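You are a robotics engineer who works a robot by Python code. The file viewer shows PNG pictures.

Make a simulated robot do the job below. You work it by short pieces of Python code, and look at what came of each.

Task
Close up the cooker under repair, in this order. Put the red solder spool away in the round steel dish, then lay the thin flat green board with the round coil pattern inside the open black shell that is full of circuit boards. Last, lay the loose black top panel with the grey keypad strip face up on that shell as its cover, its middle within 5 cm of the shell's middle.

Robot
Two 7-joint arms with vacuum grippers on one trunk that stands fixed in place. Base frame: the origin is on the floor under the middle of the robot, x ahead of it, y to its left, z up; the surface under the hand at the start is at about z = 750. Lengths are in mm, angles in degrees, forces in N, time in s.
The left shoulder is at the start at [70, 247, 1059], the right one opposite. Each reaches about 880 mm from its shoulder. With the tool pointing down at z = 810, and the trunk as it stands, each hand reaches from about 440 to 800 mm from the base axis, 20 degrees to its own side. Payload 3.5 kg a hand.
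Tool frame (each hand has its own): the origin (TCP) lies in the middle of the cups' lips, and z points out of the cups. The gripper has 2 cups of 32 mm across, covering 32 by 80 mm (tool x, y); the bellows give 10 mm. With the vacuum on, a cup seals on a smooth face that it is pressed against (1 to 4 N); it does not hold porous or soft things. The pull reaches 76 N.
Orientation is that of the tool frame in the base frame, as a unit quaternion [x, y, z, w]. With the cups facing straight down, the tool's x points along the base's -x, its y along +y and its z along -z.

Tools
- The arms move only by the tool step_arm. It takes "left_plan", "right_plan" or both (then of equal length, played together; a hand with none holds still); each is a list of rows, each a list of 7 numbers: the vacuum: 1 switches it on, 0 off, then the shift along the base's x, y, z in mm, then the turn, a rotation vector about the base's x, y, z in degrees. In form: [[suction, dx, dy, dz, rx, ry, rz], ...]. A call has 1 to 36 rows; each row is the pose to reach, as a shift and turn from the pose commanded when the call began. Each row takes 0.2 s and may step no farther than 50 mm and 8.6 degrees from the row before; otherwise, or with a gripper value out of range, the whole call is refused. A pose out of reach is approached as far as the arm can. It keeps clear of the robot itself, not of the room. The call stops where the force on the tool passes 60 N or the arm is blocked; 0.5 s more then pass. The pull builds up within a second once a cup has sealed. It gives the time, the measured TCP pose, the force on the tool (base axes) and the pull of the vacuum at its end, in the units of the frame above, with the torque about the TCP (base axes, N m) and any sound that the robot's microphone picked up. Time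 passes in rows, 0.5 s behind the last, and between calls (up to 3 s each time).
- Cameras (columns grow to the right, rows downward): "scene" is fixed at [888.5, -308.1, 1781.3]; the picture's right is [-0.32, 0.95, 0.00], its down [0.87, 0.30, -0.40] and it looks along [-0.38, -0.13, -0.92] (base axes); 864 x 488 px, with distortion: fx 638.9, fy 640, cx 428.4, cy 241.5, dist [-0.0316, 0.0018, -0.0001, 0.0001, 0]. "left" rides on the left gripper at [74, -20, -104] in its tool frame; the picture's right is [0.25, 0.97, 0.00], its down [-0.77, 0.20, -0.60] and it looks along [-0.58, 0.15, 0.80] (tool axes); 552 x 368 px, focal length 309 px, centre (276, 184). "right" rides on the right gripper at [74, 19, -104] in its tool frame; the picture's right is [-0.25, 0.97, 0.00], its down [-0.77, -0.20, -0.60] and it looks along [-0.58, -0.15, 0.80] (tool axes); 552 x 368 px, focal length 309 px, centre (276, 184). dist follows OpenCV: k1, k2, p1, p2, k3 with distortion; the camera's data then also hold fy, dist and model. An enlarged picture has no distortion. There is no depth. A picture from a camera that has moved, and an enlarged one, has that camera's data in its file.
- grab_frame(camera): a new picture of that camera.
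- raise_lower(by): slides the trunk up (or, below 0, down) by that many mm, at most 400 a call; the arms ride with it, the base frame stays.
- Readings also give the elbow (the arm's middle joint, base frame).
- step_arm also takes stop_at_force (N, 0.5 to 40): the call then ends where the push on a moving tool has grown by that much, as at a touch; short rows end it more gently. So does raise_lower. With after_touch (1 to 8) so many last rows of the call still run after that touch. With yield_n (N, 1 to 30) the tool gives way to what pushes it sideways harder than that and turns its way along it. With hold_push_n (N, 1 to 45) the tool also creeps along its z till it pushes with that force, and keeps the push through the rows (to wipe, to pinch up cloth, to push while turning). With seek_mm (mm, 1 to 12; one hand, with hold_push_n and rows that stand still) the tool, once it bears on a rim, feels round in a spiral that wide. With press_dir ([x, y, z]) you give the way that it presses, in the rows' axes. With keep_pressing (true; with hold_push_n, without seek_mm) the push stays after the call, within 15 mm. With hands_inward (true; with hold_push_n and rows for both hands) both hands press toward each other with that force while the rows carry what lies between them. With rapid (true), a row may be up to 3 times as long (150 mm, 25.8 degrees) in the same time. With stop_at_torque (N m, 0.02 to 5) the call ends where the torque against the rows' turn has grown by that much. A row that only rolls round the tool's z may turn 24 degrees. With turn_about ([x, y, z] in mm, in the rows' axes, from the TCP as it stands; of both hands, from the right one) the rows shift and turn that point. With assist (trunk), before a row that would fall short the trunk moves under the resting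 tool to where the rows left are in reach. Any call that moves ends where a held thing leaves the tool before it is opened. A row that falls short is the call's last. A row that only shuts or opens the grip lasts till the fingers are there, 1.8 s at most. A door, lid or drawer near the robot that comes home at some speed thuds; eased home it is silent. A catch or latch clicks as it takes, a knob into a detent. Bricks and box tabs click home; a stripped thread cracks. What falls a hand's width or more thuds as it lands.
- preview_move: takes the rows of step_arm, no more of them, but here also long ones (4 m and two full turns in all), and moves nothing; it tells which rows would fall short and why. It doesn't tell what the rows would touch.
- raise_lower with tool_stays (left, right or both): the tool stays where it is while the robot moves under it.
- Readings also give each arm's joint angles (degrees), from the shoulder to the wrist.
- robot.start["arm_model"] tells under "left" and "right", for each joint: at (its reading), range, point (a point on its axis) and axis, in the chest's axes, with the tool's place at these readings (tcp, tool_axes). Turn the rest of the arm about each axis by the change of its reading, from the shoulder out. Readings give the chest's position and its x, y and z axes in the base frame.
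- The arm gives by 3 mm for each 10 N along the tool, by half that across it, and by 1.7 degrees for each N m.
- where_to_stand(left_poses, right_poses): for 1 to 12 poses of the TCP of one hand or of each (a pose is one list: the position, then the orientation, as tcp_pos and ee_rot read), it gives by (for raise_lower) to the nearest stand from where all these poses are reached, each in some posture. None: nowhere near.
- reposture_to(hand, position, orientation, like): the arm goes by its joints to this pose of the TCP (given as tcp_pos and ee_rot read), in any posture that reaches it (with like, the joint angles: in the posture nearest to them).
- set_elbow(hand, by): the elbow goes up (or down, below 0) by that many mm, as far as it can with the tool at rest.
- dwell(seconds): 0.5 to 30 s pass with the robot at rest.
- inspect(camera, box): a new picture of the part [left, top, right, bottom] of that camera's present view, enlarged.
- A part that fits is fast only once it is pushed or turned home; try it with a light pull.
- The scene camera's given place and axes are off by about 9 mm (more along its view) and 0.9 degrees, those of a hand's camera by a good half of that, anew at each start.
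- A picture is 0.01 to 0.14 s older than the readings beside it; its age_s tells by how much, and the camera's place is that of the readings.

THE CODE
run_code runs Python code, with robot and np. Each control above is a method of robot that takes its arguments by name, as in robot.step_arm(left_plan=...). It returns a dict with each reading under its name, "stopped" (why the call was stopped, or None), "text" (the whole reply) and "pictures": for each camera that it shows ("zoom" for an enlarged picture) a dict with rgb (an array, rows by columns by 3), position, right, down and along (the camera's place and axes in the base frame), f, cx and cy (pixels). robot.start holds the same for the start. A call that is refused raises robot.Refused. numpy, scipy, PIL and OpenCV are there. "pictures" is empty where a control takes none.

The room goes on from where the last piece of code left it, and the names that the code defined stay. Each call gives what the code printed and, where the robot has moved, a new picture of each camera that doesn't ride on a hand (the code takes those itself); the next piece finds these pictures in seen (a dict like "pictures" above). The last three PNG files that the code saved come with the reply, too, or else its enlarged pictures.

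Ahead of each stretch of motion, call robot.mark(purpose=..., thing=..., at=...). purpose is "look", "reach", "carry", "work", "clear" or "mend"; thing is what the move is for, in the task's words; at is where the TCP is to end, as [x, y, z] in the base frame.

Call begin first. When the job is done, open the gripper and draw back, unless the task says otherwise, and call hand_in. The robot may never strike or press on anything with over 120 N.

Request:
begin()

```text
The code runs in /workdir/runs/start0.
clock: 0.0
left_tcp_pos: [451.8, -78.7, 966.3]
left_ee_rot: [0.0, 1.0, 0.0, 0.0]
left_force: [-0.5, 0.4, -0.3]
left_moment: [0.02, -0.02, -0.03]
left_pull: 0.0
left_joint angles: [135.1, -8.5, 64.1, 91.1, 54.9, -43.9, 13.2]
left_elbow: [327.5, 164.8, 1297.9]
right_tcp_pos: [315.2, -477.7, 1041.7]
right_ee_rot: [0.0, 1.0, -0.001, 0.0]
right_force: [0.0, 0.6, 0.3]
right_moment: [0.02, -0.01, -0.02]
right_pull: 0.1
right_joint angles: [164.1, -7.2, -60.7, 123.9, -28.2, -50.9, -36.8]
right_elbow: [182.5, -227.7, 1400.7]
trunk travel left (down, up): [-555.0, 285.0]
chest position: [1.7, 1.5, 1059.2]
chest axes: [[1.0, 0.0002, -0.0001], [-0.0002, 1.0, 0.0001], [0.0001, -0.0001, 1.0]]
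at 0 s; pictures: scene
```

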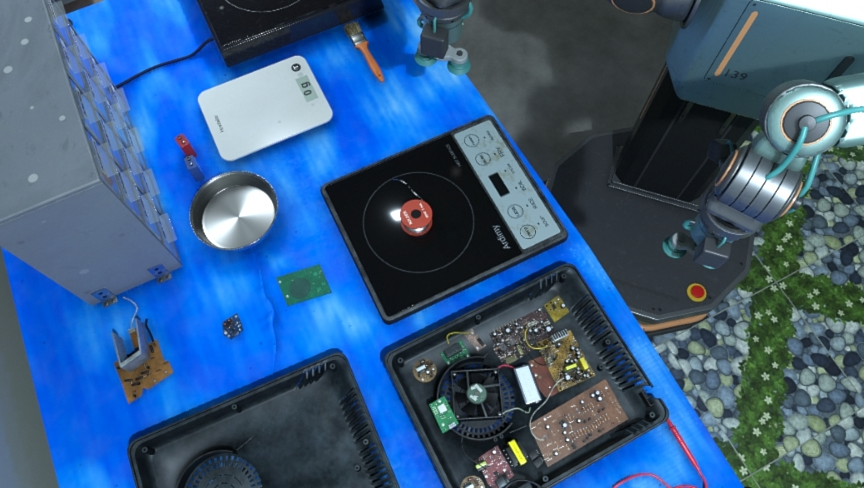

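```python
from PIL import Image
print(robot.start.keys())
s=robot.start['pictures']['scene']
print({k:v for k,v in s.items() if k!='rgb'})
print(robot.start['arm_model'])
def save(p,name,sc=1):
    im=Image.fromarray(np.asarray(p['rgb']).astype(np.uint8))
    if sc!=1: im=im.resize((int(im.width*sc),int(im.height*sc)),Image.LANCZOS)
    im.save(name)
save(s,'scene.png',2)
l=robot.grab_frame(camera='left'); print(l['text'])
r=robot.grab_frame(camera='right')
save(l['pictures']['left'],'l.png',2); save(r['pictures']['right'],'r.png',2)
```

```text
dict_keys(['stopped', 'text', 'clock', 'left_tcp_pos', 'left_ee_rot', 'left_force', 'left_moment', 'left_pull', 'left_joint angles', 'left_elbow', 'right_tcp_pos', 'right_ee_rot', 'right_force', 'right_moment', 'right_pull', 'right_joint angles', 'right_elbow', 'trunk travel left (down, up)', 'chest position', 'chest axes', 'pictures', 'arm_model'])
{'position': array([ 888.5, -308.1, 1781.3]), 'right': array([-0.3229,  0.9464,  0.    ]), 'down': array([ 0.8669,  0.2958, -0.4013]), 'along': array([-0.3798, -0.1296, -0.9159]), 'f': 638.9, 'cx': 428.4, 'cy': 241.5, 'fy': 640.0, 'dist': array([-0.0316,  0.0018, -0.0001,  0.0001,  0.    ]), 'model': 'radial', 'age_s': 0.049}
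{'left': {'at': [135.13, -8.45, 64.15, 91.12, 54.87, -43.88, 13.18], 'range': [[-66.0, 170.0], [-23.0, 147.0], [-147.0, 147.0], [2.0, 144.0], [-84.0, 84.0], [-115.0, 115.0], [-172.0, 172.0]], 'point': [[69.9, 174.4, 0.1], [69.9, 246.9, 0.0], [144.6, 231.1, 75.2], [325.8, 166.7, 238.0], [399.4, -65.6, 153.4], [451.9, -77.8, 97.4], [451.9, -77.8, 42.4]], 'axis': [[0.0, -1.0, 0.0001], [-0.7088, 0.0001, 0.7054], [-0.6978, 0.1469, -0.7011], [0.6831, 0.4313, -0.5894], [0.7018, -0.1642, 0.6932], [-0.2278, -0.9737, -0.0001], [-0.0001, 0.0, 1.0]], 'slides': [False, False, False, False, False, False, False], 'tcp': [451.9, -77.8, -92.6], 'tool_axes': [[-1.0, -0.0002, -0.0001], [-0.0002, 1.0, 0.0], [0.0001, 0.0, -1.0]]}, 'right': {'at': [164.15, -7.23, -60.68, 123.92, -28.17, -50.89, -36.85], 'range': [[-66.0, 170.0], [-23.0, 147.0], [-147.0, 147.0], [2.0, 144.0], [-84.0, 84.0], [-115.0, 115.0], [-172.0, 172.0]], 'point': [[69.9, -174.0, 0.1], [69.9, -246.6, 0.1], [98.9, -233.1, 102.4], [182.2, -228.4, 340.2], [265.6, -442.0, 222.0], [313.9, -478.1, 173.0], [313.9, -478.2, 118.0]], 'axis': [[0.0, -1.0, 0.0001], [0.962, 0.0, -0.273], [0.2709, 0.126, 0.9543], [0.822, 0.4857, -0.2974], [-0.5044, 0.3782, -0.7763], [-0.5997, -0.8002, -0.0002], [0.0006, -0.0002, -1.0]], 'slides': [False, False, False, False, False, False, False], 'tcp': [314.0, -478.2, -17.0], 'tool_axes': [[-1.0, 0.0, -0.0006], [0.0, 1.0, -0.0002], [0.0006, -0.0002, -1.0]]}}
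taken
at 0 s; pictures: scene.png, l.png, r.png
```

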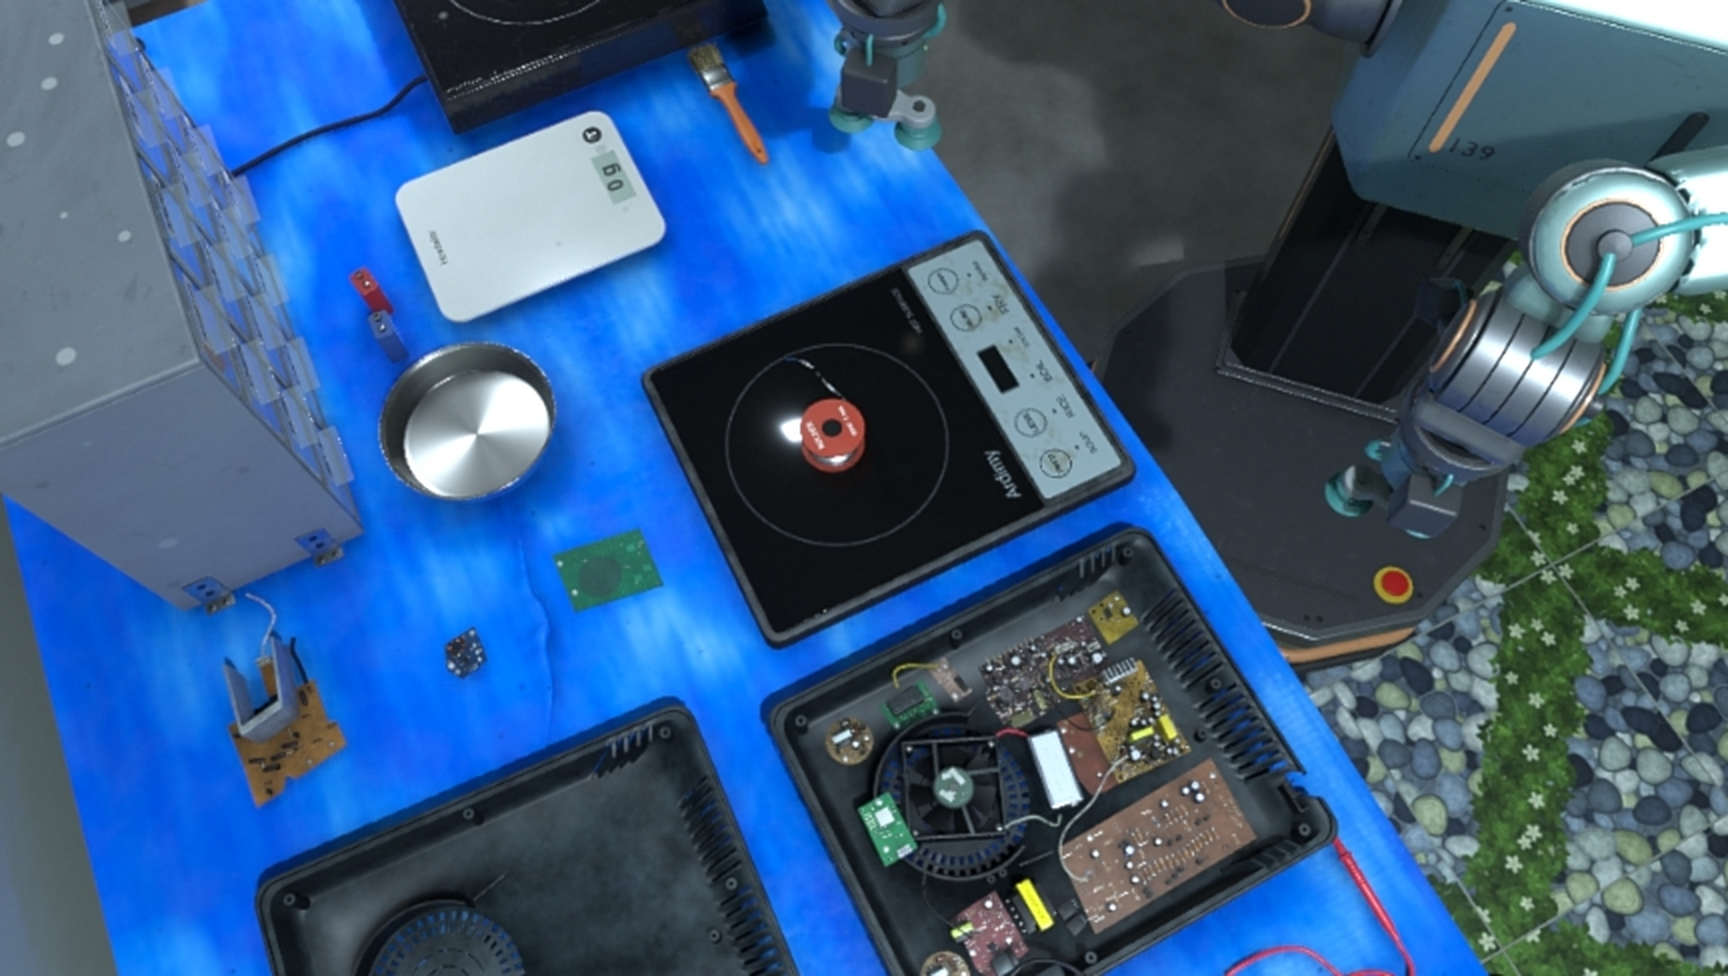

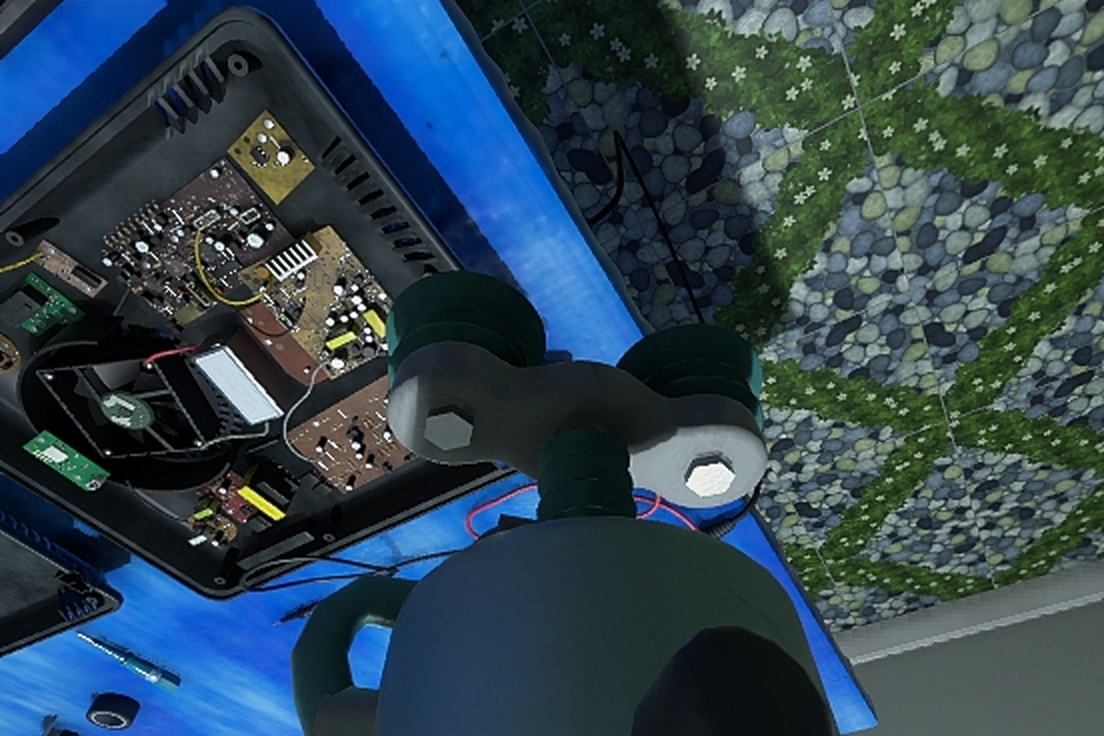

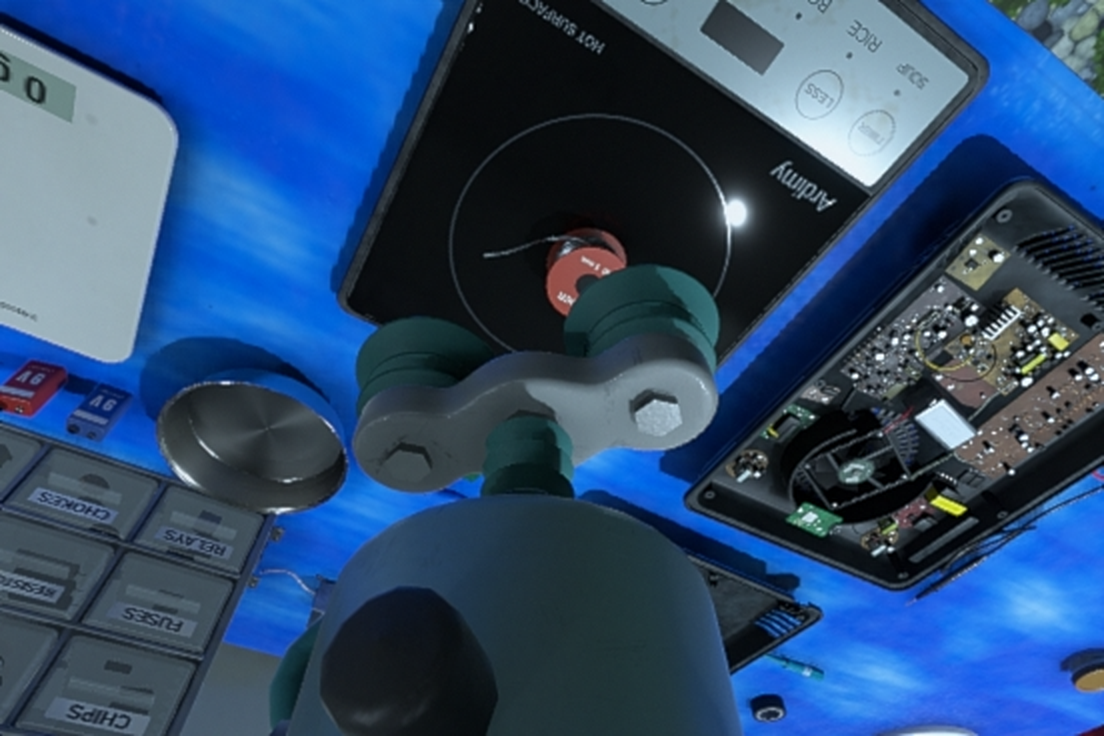

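```python
L0=l['pictures']['left']; R0=r['pictures']['right']; S0=s
def zoom(cam,box,name):
    z=robot.inspect(camera=cam,box=box)['pictures']['zoom']; save(z,name)
    print(name,z['rgb'].shape,{k:v for k,v in z.items() if k!='rgb'})
    return z
Zsp=zoom('scene',[360,160,480,260],'z1.png')
Zb=zoom('scene',[245,245,365,325],'z2.png')
Zsh=zoom('scene',[370,250,690,488],'z3.png')
```

```text
z1.png (486, 864, 3) {'position': array([ 888.5, -308.1, 1781.3]), 'right': array([-0.3229,  0.9464,  0.    ]), 'down': array([ 0.8669,  0.2958, -0.4013]), 'along': array([-0.3798, -0.1296, -0.9159]), 'f': 3108.6, 'cx': 472.9, 'cy': 396.2, 'age_s': 0.049}
z2.png (486, 864, 3) {'position': array([ 888.5, -308.1, 1781.3]), 'right': array([-0.3229,  0.9464,  0.    ]), 'down': array([ 0.8669,  0.2958, -0.4013]), 'along': array([-0.3798, -0.1296, -0.9159]), 'f': 3878.4, 'cx': 1183.0, 'cy': -21.4, 'age_s': 0.049}
z3.png (486, 864, 3) {'position': array([ 888.5, -308.1, 1781.3]), 'right': array([-0.3229,  0.9464,  0.    ]), 'down': array([ 0.8669,  0.2958, -0.4013]), 'along': array([-0.3798, -0.1296, -0.9159]), 'f': 1294.2, 'cx': 223.7, 'cy': -17.3, 'age_s': 0.049}
at 0 s; pictures: z1.png, z2.png, z3.png
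```

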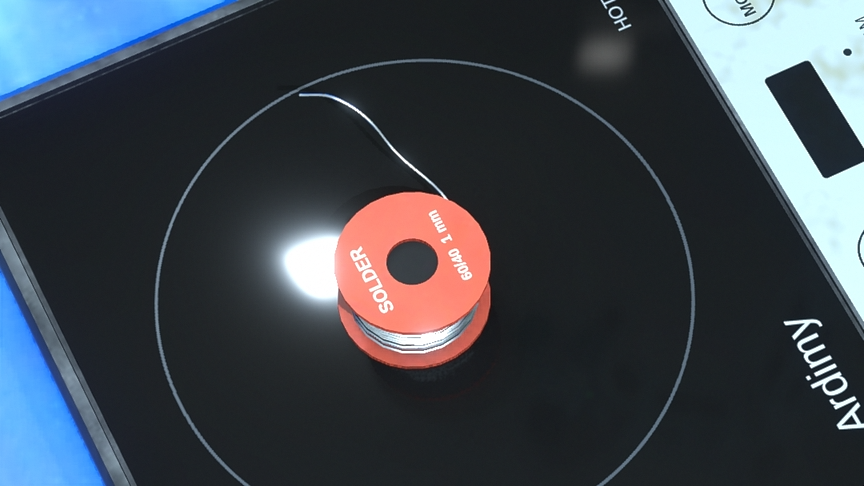

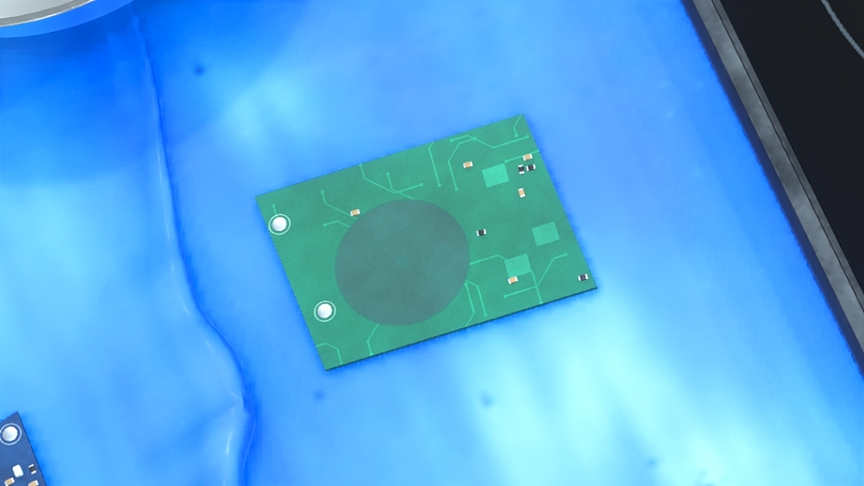

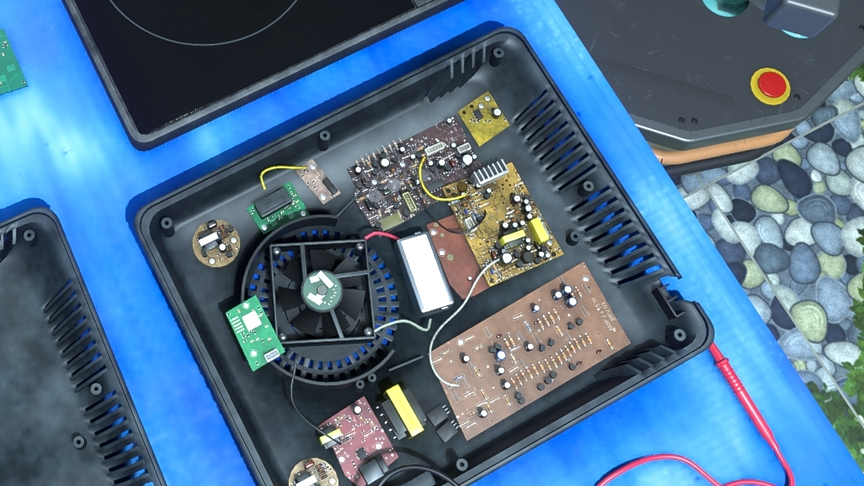

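```python
print({k:v for k,v in R0.items() if k!='rgb'}); print({k:v for k,v in L0.items() if k!='rgb'})
Zr1=zoom('right',[210,70,390,190],'z1.png')
Zr2=zoom('right',[330,60,552,310],'z2.png')
Zr3=zoom('right',[50,150,230,270],'z3.png')
```

```text
{'position': array([ 239.9, -460. , 1146.3]), 'right': array([2.521e-01, 9.677e-01, 2.000e-04]), 'down': array([ 0.7703, -0.2007,  0.6053]), 'along': array([ 0.5858, -0.1525, -0.796 ]), 'f': 309.3, 'cx': 276.0, 'cy': 184.0, 'age_s': 0.022}
{'position': array([ 378.9,  -98.2, 1070.3]), 'right': array([-2.534e-01,  9.674e-01,  2.000e-04]), 'down': array([0.7709, 0.2018, 0.6042]), 'along': array([ 0.5844,  0.1532, -0.7968]), 'f': 309.3, 'cx': 276.0, 'cy': 184.0, 'age_s': 0.048}
z1.png (368, 552, 3) {'position': array([ 239.9, -460. , 1146.3]), 'right': array([2.521e-01, 9.677e-01, 2.000e-04]), 'down': array([ 0.7703, -0.2007,  0.6053]), 'along': array([ 0.5858, -0.1525, -0.796 ]), 'f': 948.6, 'cx': 202.4, 'cy': 349.6, 'age_s': 0.022}
z2.png (368, 552, 3) {'position': array([ 239.9, -460. , 1146.3]), 'right': array([2.521e-01, 9.677e-01, 2.000e-04]), 'down': array([ 0.7703, -0.2007,  0.6053]), 'along': array([ 0.5858, -0.1525, -0.796 ]), 'f': 455.3, 'cx': 145.7, 'cy': 182.5, 'age_s': 0.022}
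z3.png (368, 552, 3) {'position': array([ 239.9, -460. , 1146.3]), 'right': array([2.521e-01, 9.677e-01, 2.000e-04]), 'down': array([ 0.7703, -0.2007,  0.6053]), 'along': array([ 0.5858, -0.1525, -0.796 ]), 'f': 948.6, 'cx': 693.1, 'cy': 104.3, 'age_s': 0.022}
at 0 s; pictures: z1.png, z2.png, z3.png
```

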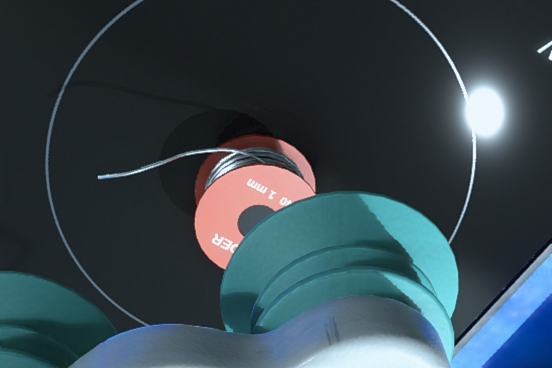

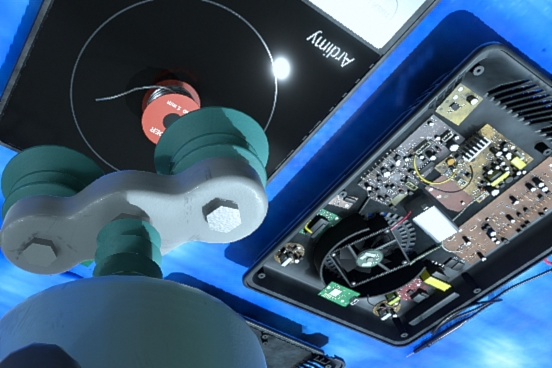

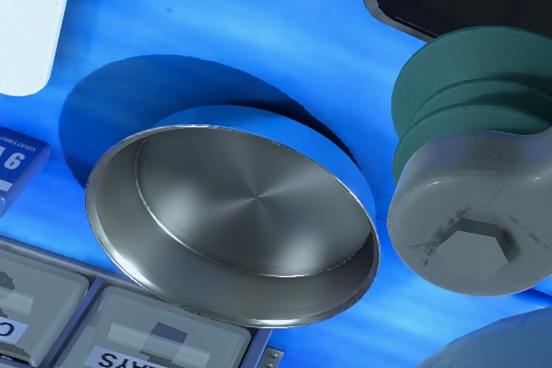

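```python
import cv2
from scipy.spatial.transform import Rotation as Rot
def ray(p,u,v):
    f=p['f']; fy=p.get('fy',f)
    x=(u-p['cx'])/f; y=(v-p['cy'])/fy
    if 'dist' in p:
        K=np.array([[f,0,p['cx']],[0,fy,p['cy']],[0,0,1]])
        x,y=cv2.undistortPoints(np.array([[[u,v]]],float),K,np.array(p['dist']))[0,0]
    d=np.array(p['along'])+x*np.array(p['right'])+y*np.array(p['down'])
    return np.array(p['position'],float),d/np.linalg.norm(d)
def onz(p,u,v,z):
    o,d=ray(p,u,v); return o+d*(z-o[2])/d[2]
def tri(*obs):
    A=np.zeros((3,3));b=np.zeros(3);rs=[ray(*o) for o in obs]
    for o,d in rs:
        M=np.eye(3)-np.outer(d,d);A+=M;b+=M@o
    X=np.linalg.solve(A,b)
    return X.round(1),[round(float(np.linalg.norm(np.cross(X-o,d))),1) for o,d in rs]
def proj(p,X):
    q=np.array(X,float)-p['position']; z=q@p['along']; x=q@p['right']/z; y=q@p['down']/z
    if 'dist' in p:
        k=p['dist']; r2=x*x+y*y; s=1+k[0]*r2+k[1]*r2*r2; x*=s;y*=s
    return np.array([p['cx']+p['f']*x,p['cy']+p.get('fy',p['f'])*y])
np.set_printoptions(suppress=True,precision=2)
print('spool top',tri((Zsp,412,262),(Zr1,258,224)))
print('wire end',tri((Zsp,300,95),(Zr1,98,177)))
print('dish ctr',tri((S0,238.5,217.5),(Zr3,256,198)))
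print('fan',tri((Zsh,321,290),(Zr2,370,258),(L0,63,205)))
print('screw1',tri((Zsh,498,52),(Zr2,478,70),(L0,118.5,32.5)))
print('screw2',tri((Zsh,167,223),(Zr2,261,276)))
print('LESS',tri((S0,515,211.5),(R0,410,47)))
print('board',[onz(Zb,*q,752) for q in [(256,196),(523,114),(597,287),(326,369),(402,262)]])
Zp1=zoom('scene',[310,100,580,330],'z1.png')
Zp2=zoom('right',[160,0,510,200],'z2.png')
Zl1=zoom('left',[0,0,300,310],'z3.png')
```

```text
spool top (array([ 438.4, -486. ,  796.9]), [1.6, 1.6])
wire end (array([ 394.8, -542.1,  810.3]), [0.4, 0.4])
dish ctr (array([ 529.1, -788.5,  756.2]), [0.8, 0.8])
fan (array([ 694. , -297.7,  771.8]), [3.6, 5.2, 5.1])
screw1 (array([ 465.1, -218.1,  778.5]), [6.5, 6.3, 4.6])
screw2 (array([ 681.6, -428.8,  778.4]), [3.1, 3.1])
LESS (array([ 365. , -328.9,  766.1]), [4.1, 4.1])
board [array([ 609.86, -680.19,  752.  ]), array([ 562.43, -618.39,  752.  ]), array([ 603.89, -578.59,  752.  ]), array([ 650.43, -640.63,  752.  ]), array([ 614.7 , -633.22,  752.  ])]
z1.png (486, 864, 3) {'position': array([ 888.5, -308.1, 1781.3]), 'right': array([-0.32,  0.95,  0.  ]), 'down': array([ 0.87,  0.3 , -0.4 ]), 'along': array([-0.38, -0.13, -0.92]), 'f': 1349.4, 'cx': 396.7, 'cy': 299.3, 'age_s': 0.049}
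z2.png (368, 552, 3) {'position': array([ 239.9, -460. , 1146.3]), 'right': array([0.25, 0.97, 0.  ]), 'down': array([ 0.77, -0.2 ,  0.61]), 'along': array([ 0.59, -0.15, -0.8 ]), 'f': 487.8, 'cx': 182.9, 'cy': 290.2, 'age_s': 0.022}
z3.png (368, 552, 3) {'position': array([ 378.9,  -98.2, 1070.3]), 'right': array([-0.25,  0.97,  0.  ]), 'down': array([0.77, 0.2 , 0.6 ]), 'along': array([ 0.58,  0.15, -0.8 ]), 'f': 367.2, 'cx': 327.6, 'cy': 218.4, 'age_s': 0.048}
at 0 s; pictures: z1.png, z2.png, z3.png
```

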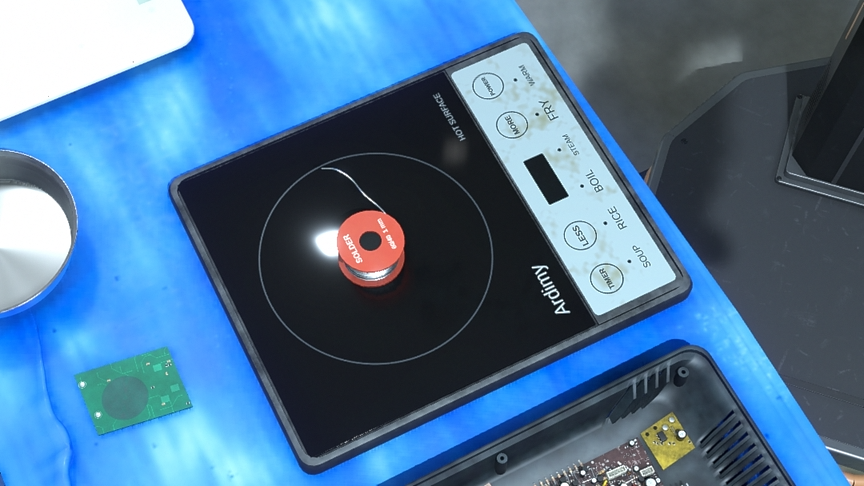

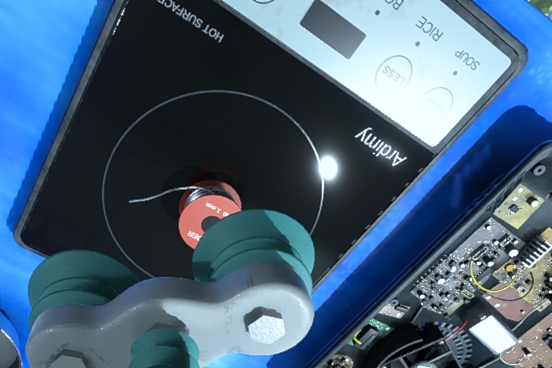

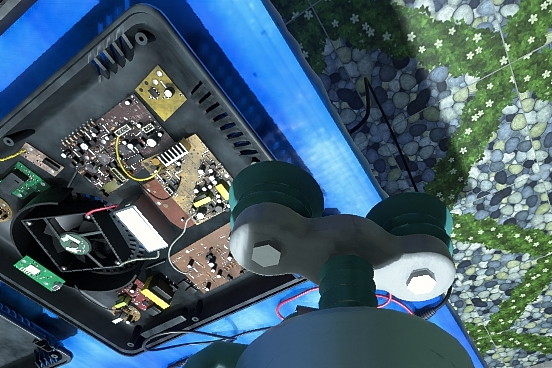

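```python
def mosaic(cam,k=4):
    base=robot.grab_frame(camera=cam)['pictures'][cam]
    H,W=base['rgb'].shape[:2]
    f=base['f']*k; cx=base['cx']*k; cy=base['cy']*k
    out=np.zeros((H*k,W*k,3),np.uint8)
    for i in range(k):
        for j in range(k):
            box=[max(0,W*i/k-4),max(0,H*j/k-4),min(W,W*(i+1)/k+4),min(H,H*(j+1)/k+4)]
            z=robot.inspect(camera=cam,box=[int(b) for b in box])['pictures']['zoom']
            a=f/z['f']
            M=np.array([[a,0,cx-a*z['cx']],[0,a,cy-a*z['cy']]])
            w=cv2.warpAffine(np.asarray(z['rgb']).astype(np.uint8),M,(W*k,H*k),flags=cv2.INTER_CUBIC)
            m=cv2.warpAffine(np.full(z['rgb'].shape[:2],255,np.uint8),M,(W*k,H*k))
            m=cv2.erode(m,np.ones((5,5),np.uint8))==255
            out[m]=w[m]
    return dict(rgb=out,position=np.array(z['position']),right=np.array(z['right']),down=np.array(z['down']),along=np.array(z['along']),f=f,cx=cx,cy=cy)
def crop(p,box,name,sc=2,grid=50):
    from PIL import ImageDraw
    im=Image.fromarray(p['rgb']).crop(box); im=im.resize((int(im.width*sc),int(im.height*sc)),Image.LANCZOS)
    d=ImageDraw.Draw(im)
    if grid:
        for x in range((box[0]//grid+1)*grid,box[2],grid):
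            d.line([((x-box[0])*sc,0),((x-box[0])*sc,8)],fill=(255,255,0)); d.text(((x-box[0])*sc+2,8),str(x),fill=(255,255,0))
        for y in range((box[1]//grid+1)*grid,box[3],grid):
            d.line([(0,(y-box[1])*sc),(8,(y-box[1])*sc)],fill=(255,255,0)); d.text((10,(y-box[1])*sc-4),str(y),fill=(255,255,0))
    im.save(name)
MS=mosaic('scene',4); MR=mosaic('right',4); ML=mosaic('left',4)
print(robot.grab_frame(camera='scene')['text'])
crop(MS,(1500,0,2100,400),'a.png',2); crop(MS,(2550,750,3150,1150),'b.png',2); crop(MR,(600,400,1600,1100),'c.png',1.3,100)
```

```text
taken
at 0 s; pictures: a.png, b.png, c.png
```

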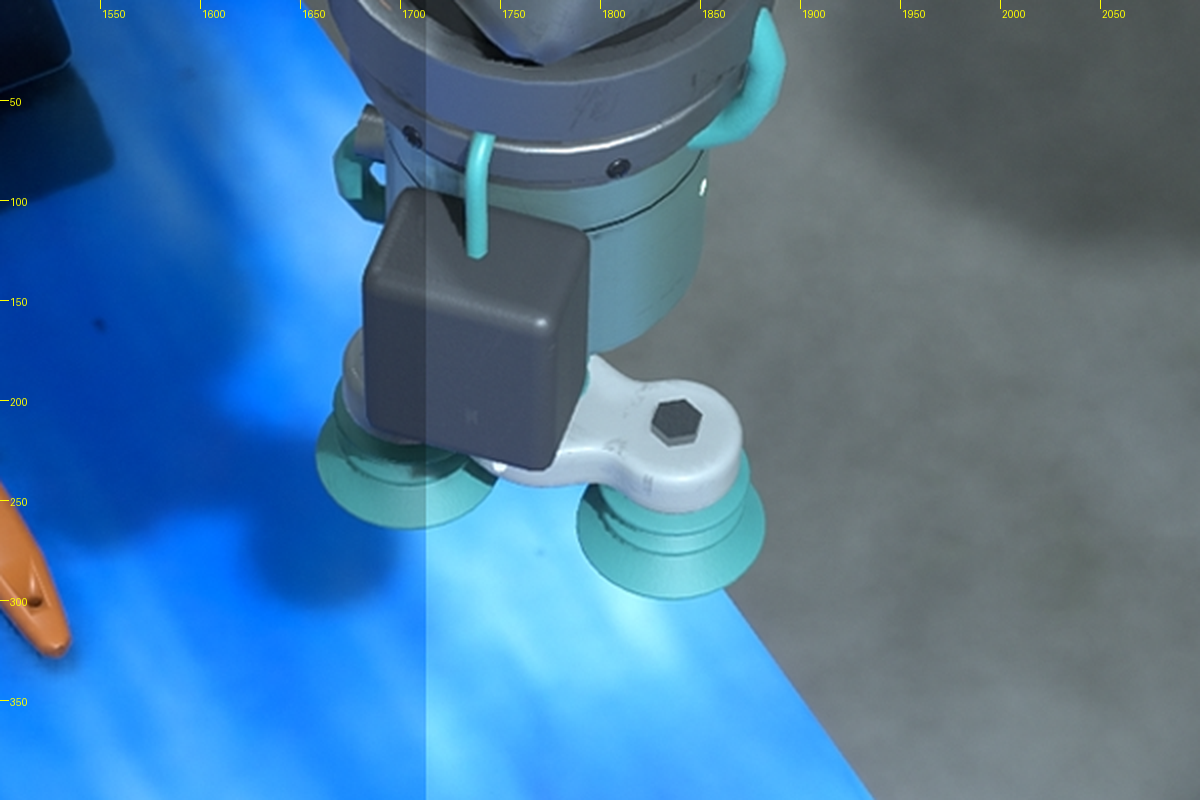

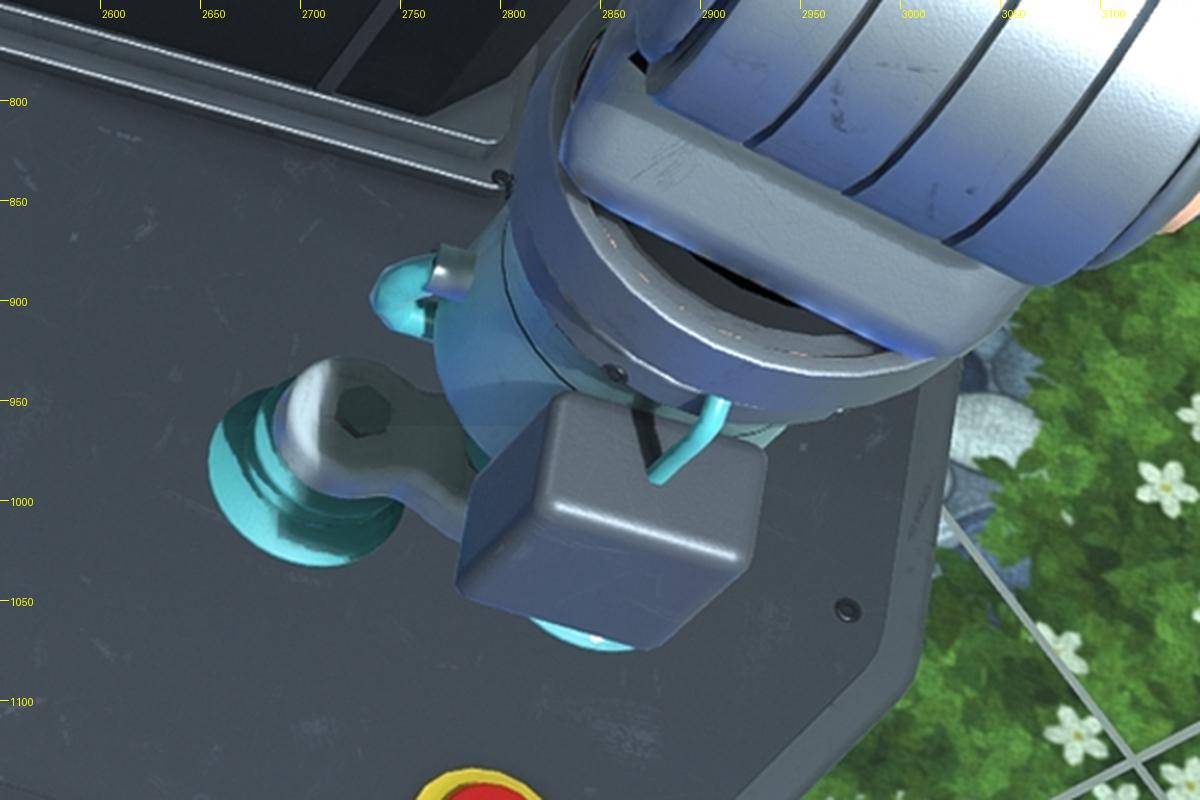

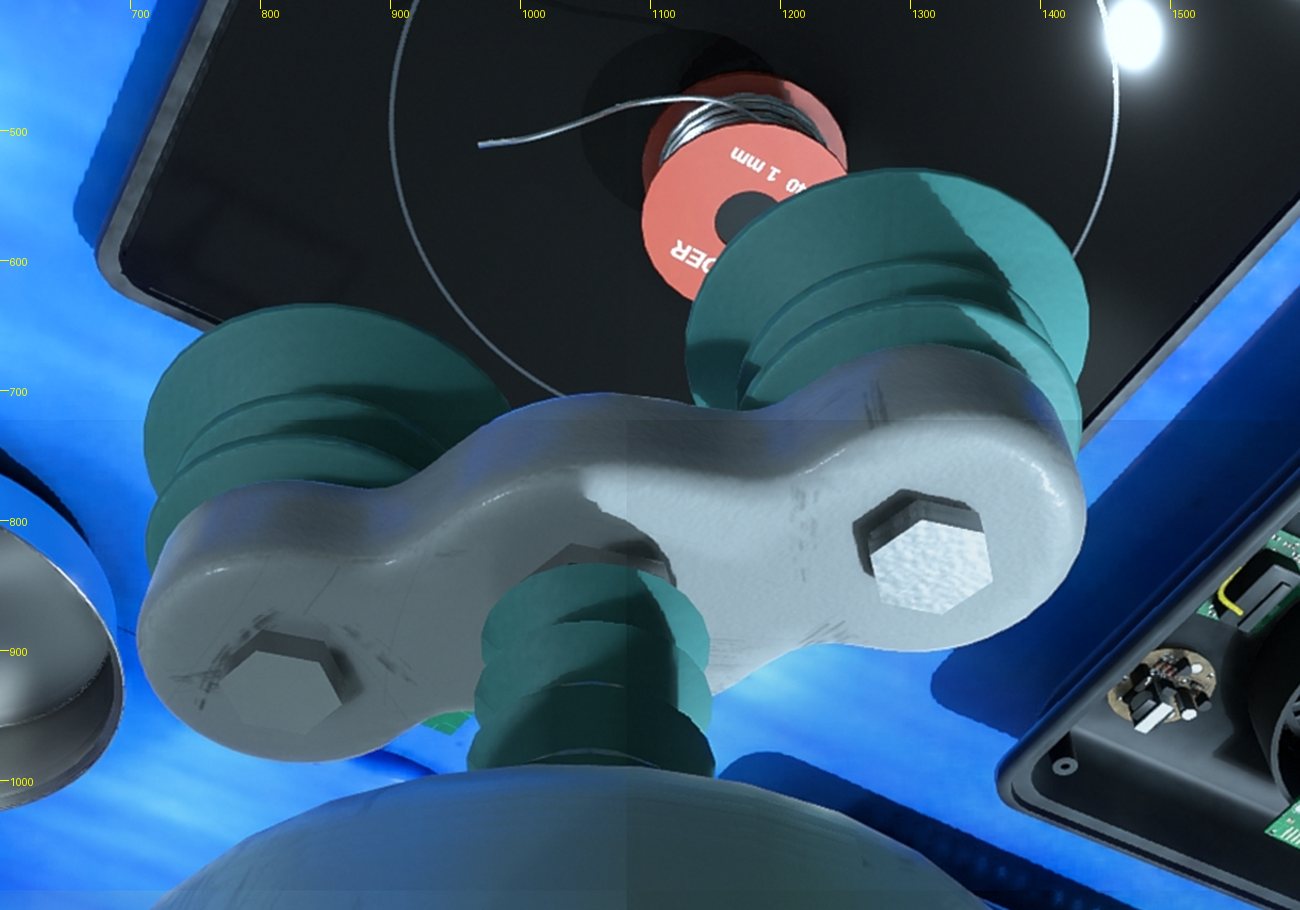

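```python
crop(MS,(1500,1000,2750,1952),'a.png',1.2,100); crop(MR,(1350,330,2208,1230),'b.png',1.2,100); crop(ML,(0,0,1100,1250),'c.png',1,100)
```

```text
at 0 s; pictures: a.png, b.png, c.png
```

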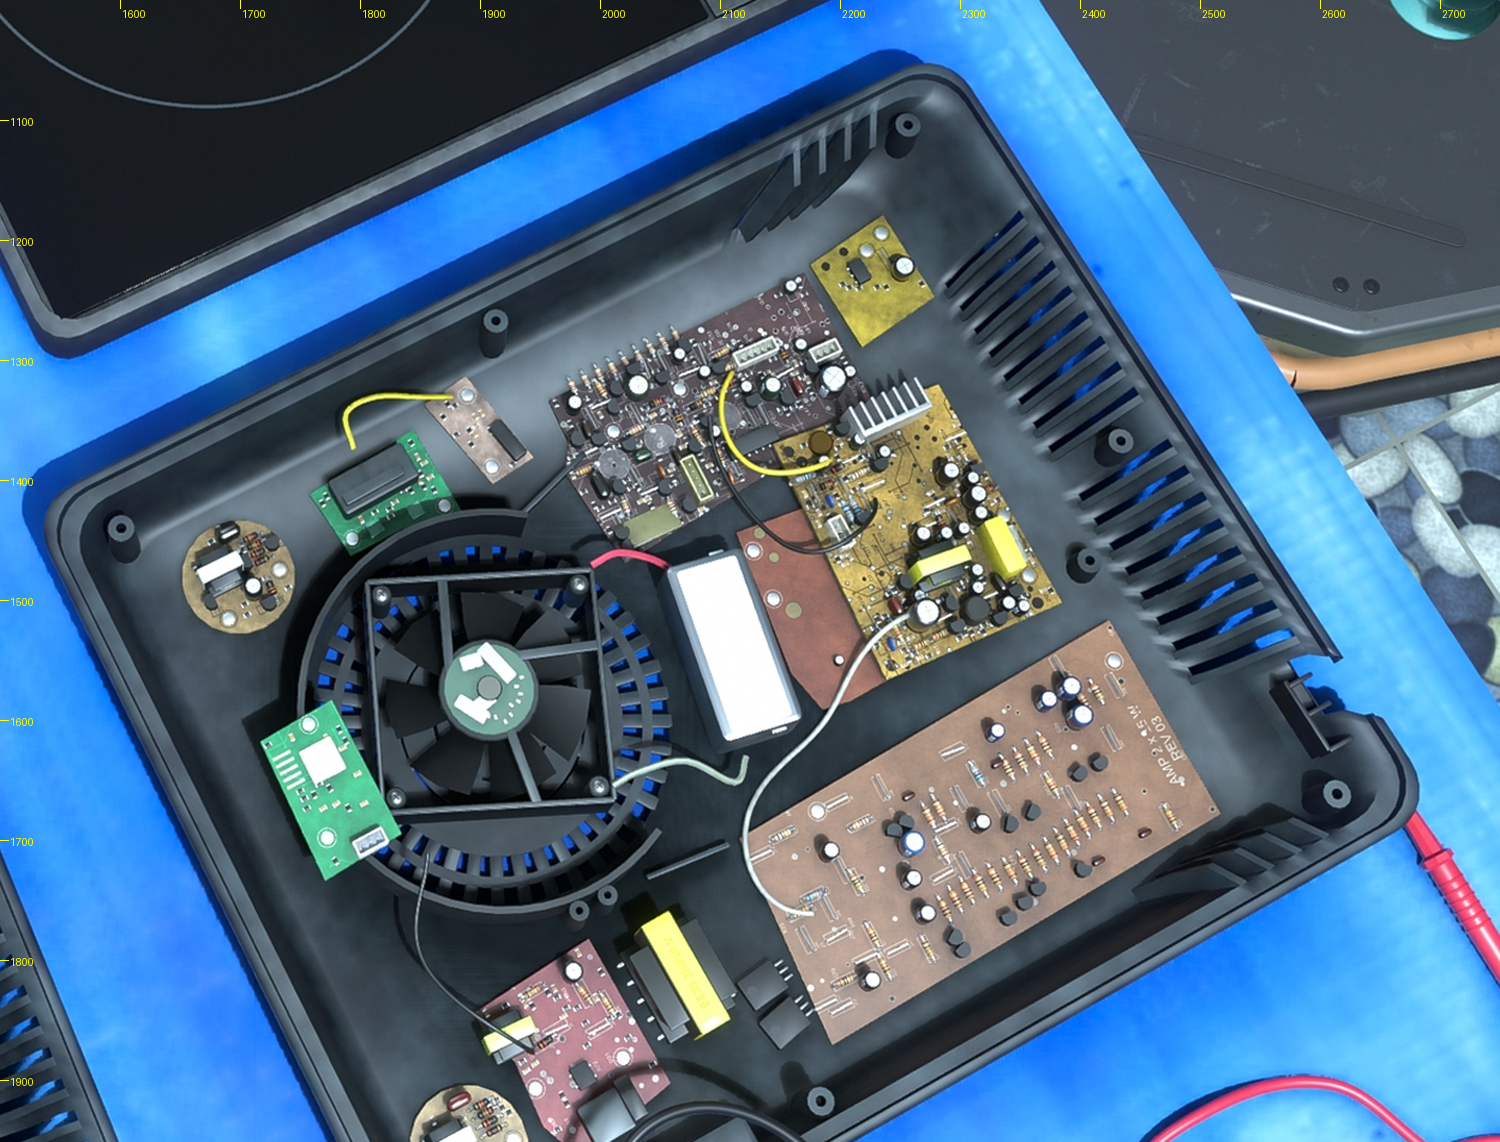

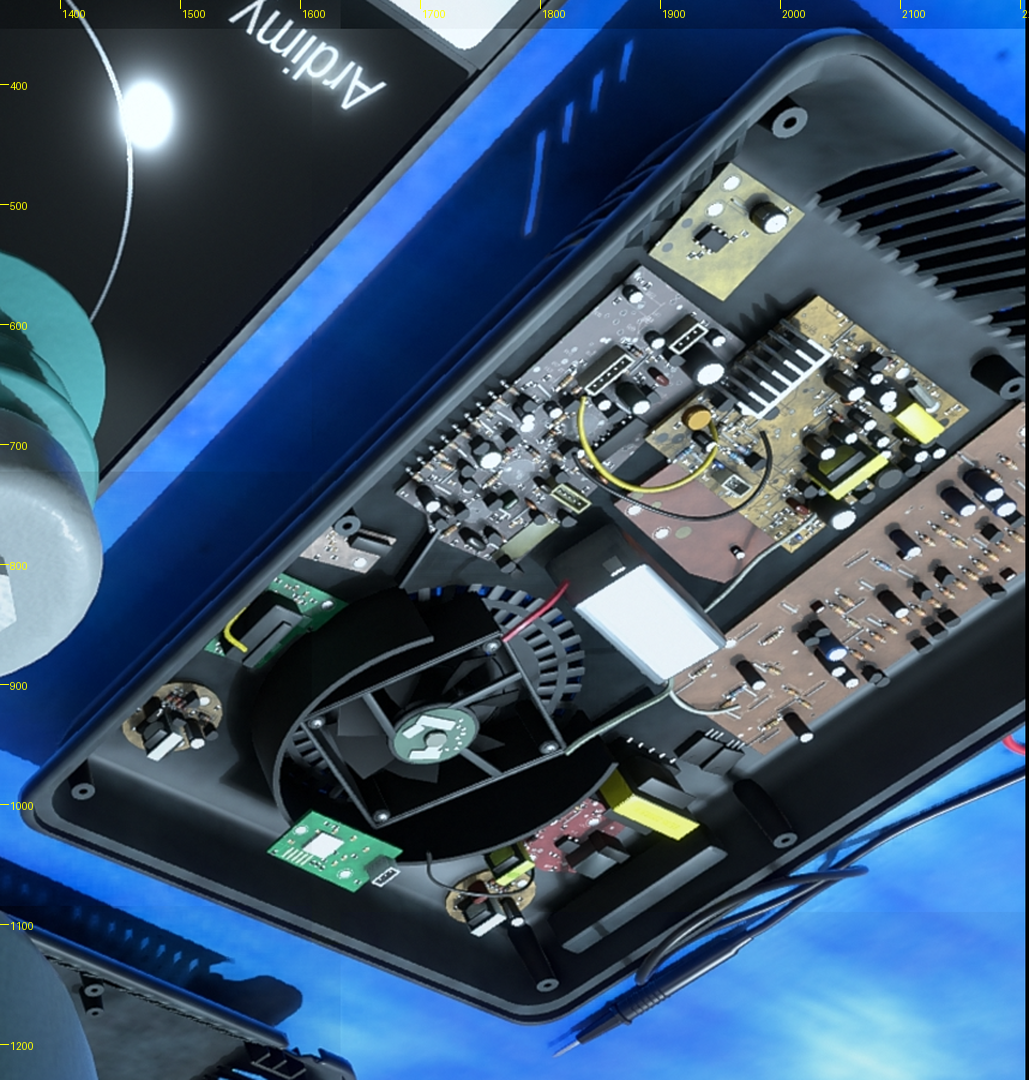

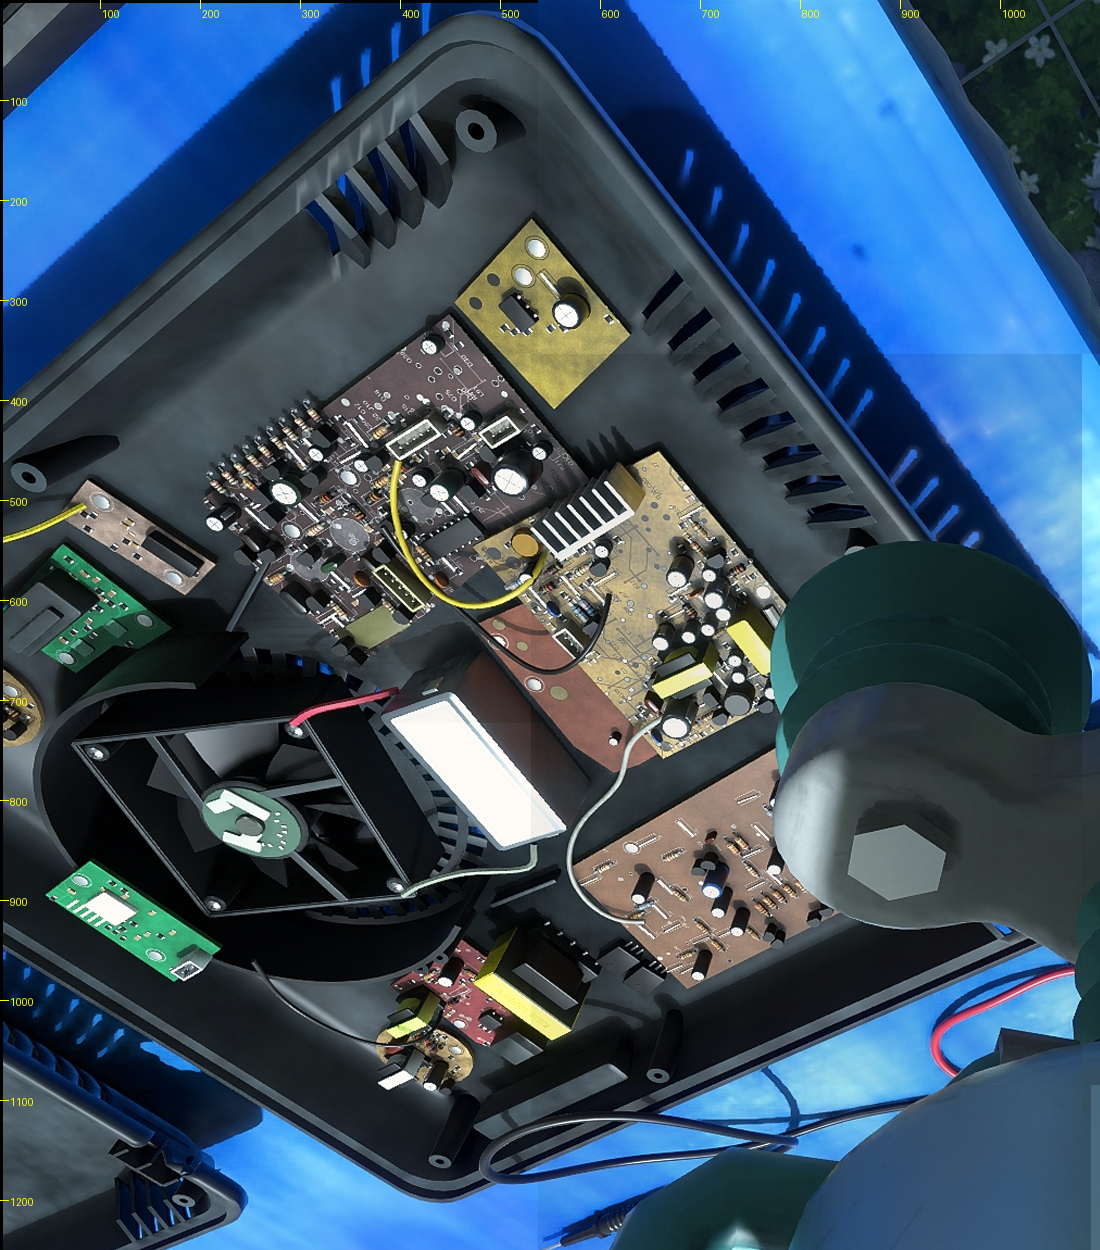

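```python
crop(MS,(1250,420,2300,1320),'a.png',1.2,100); crop(MR,(600,0,2050,700),'b.png',1,100); crop(MS,(650,150,1400,1050),'c.png',1.2,100)
```

```text
at 0 s; pictures: a.png, b.png, c.png
```

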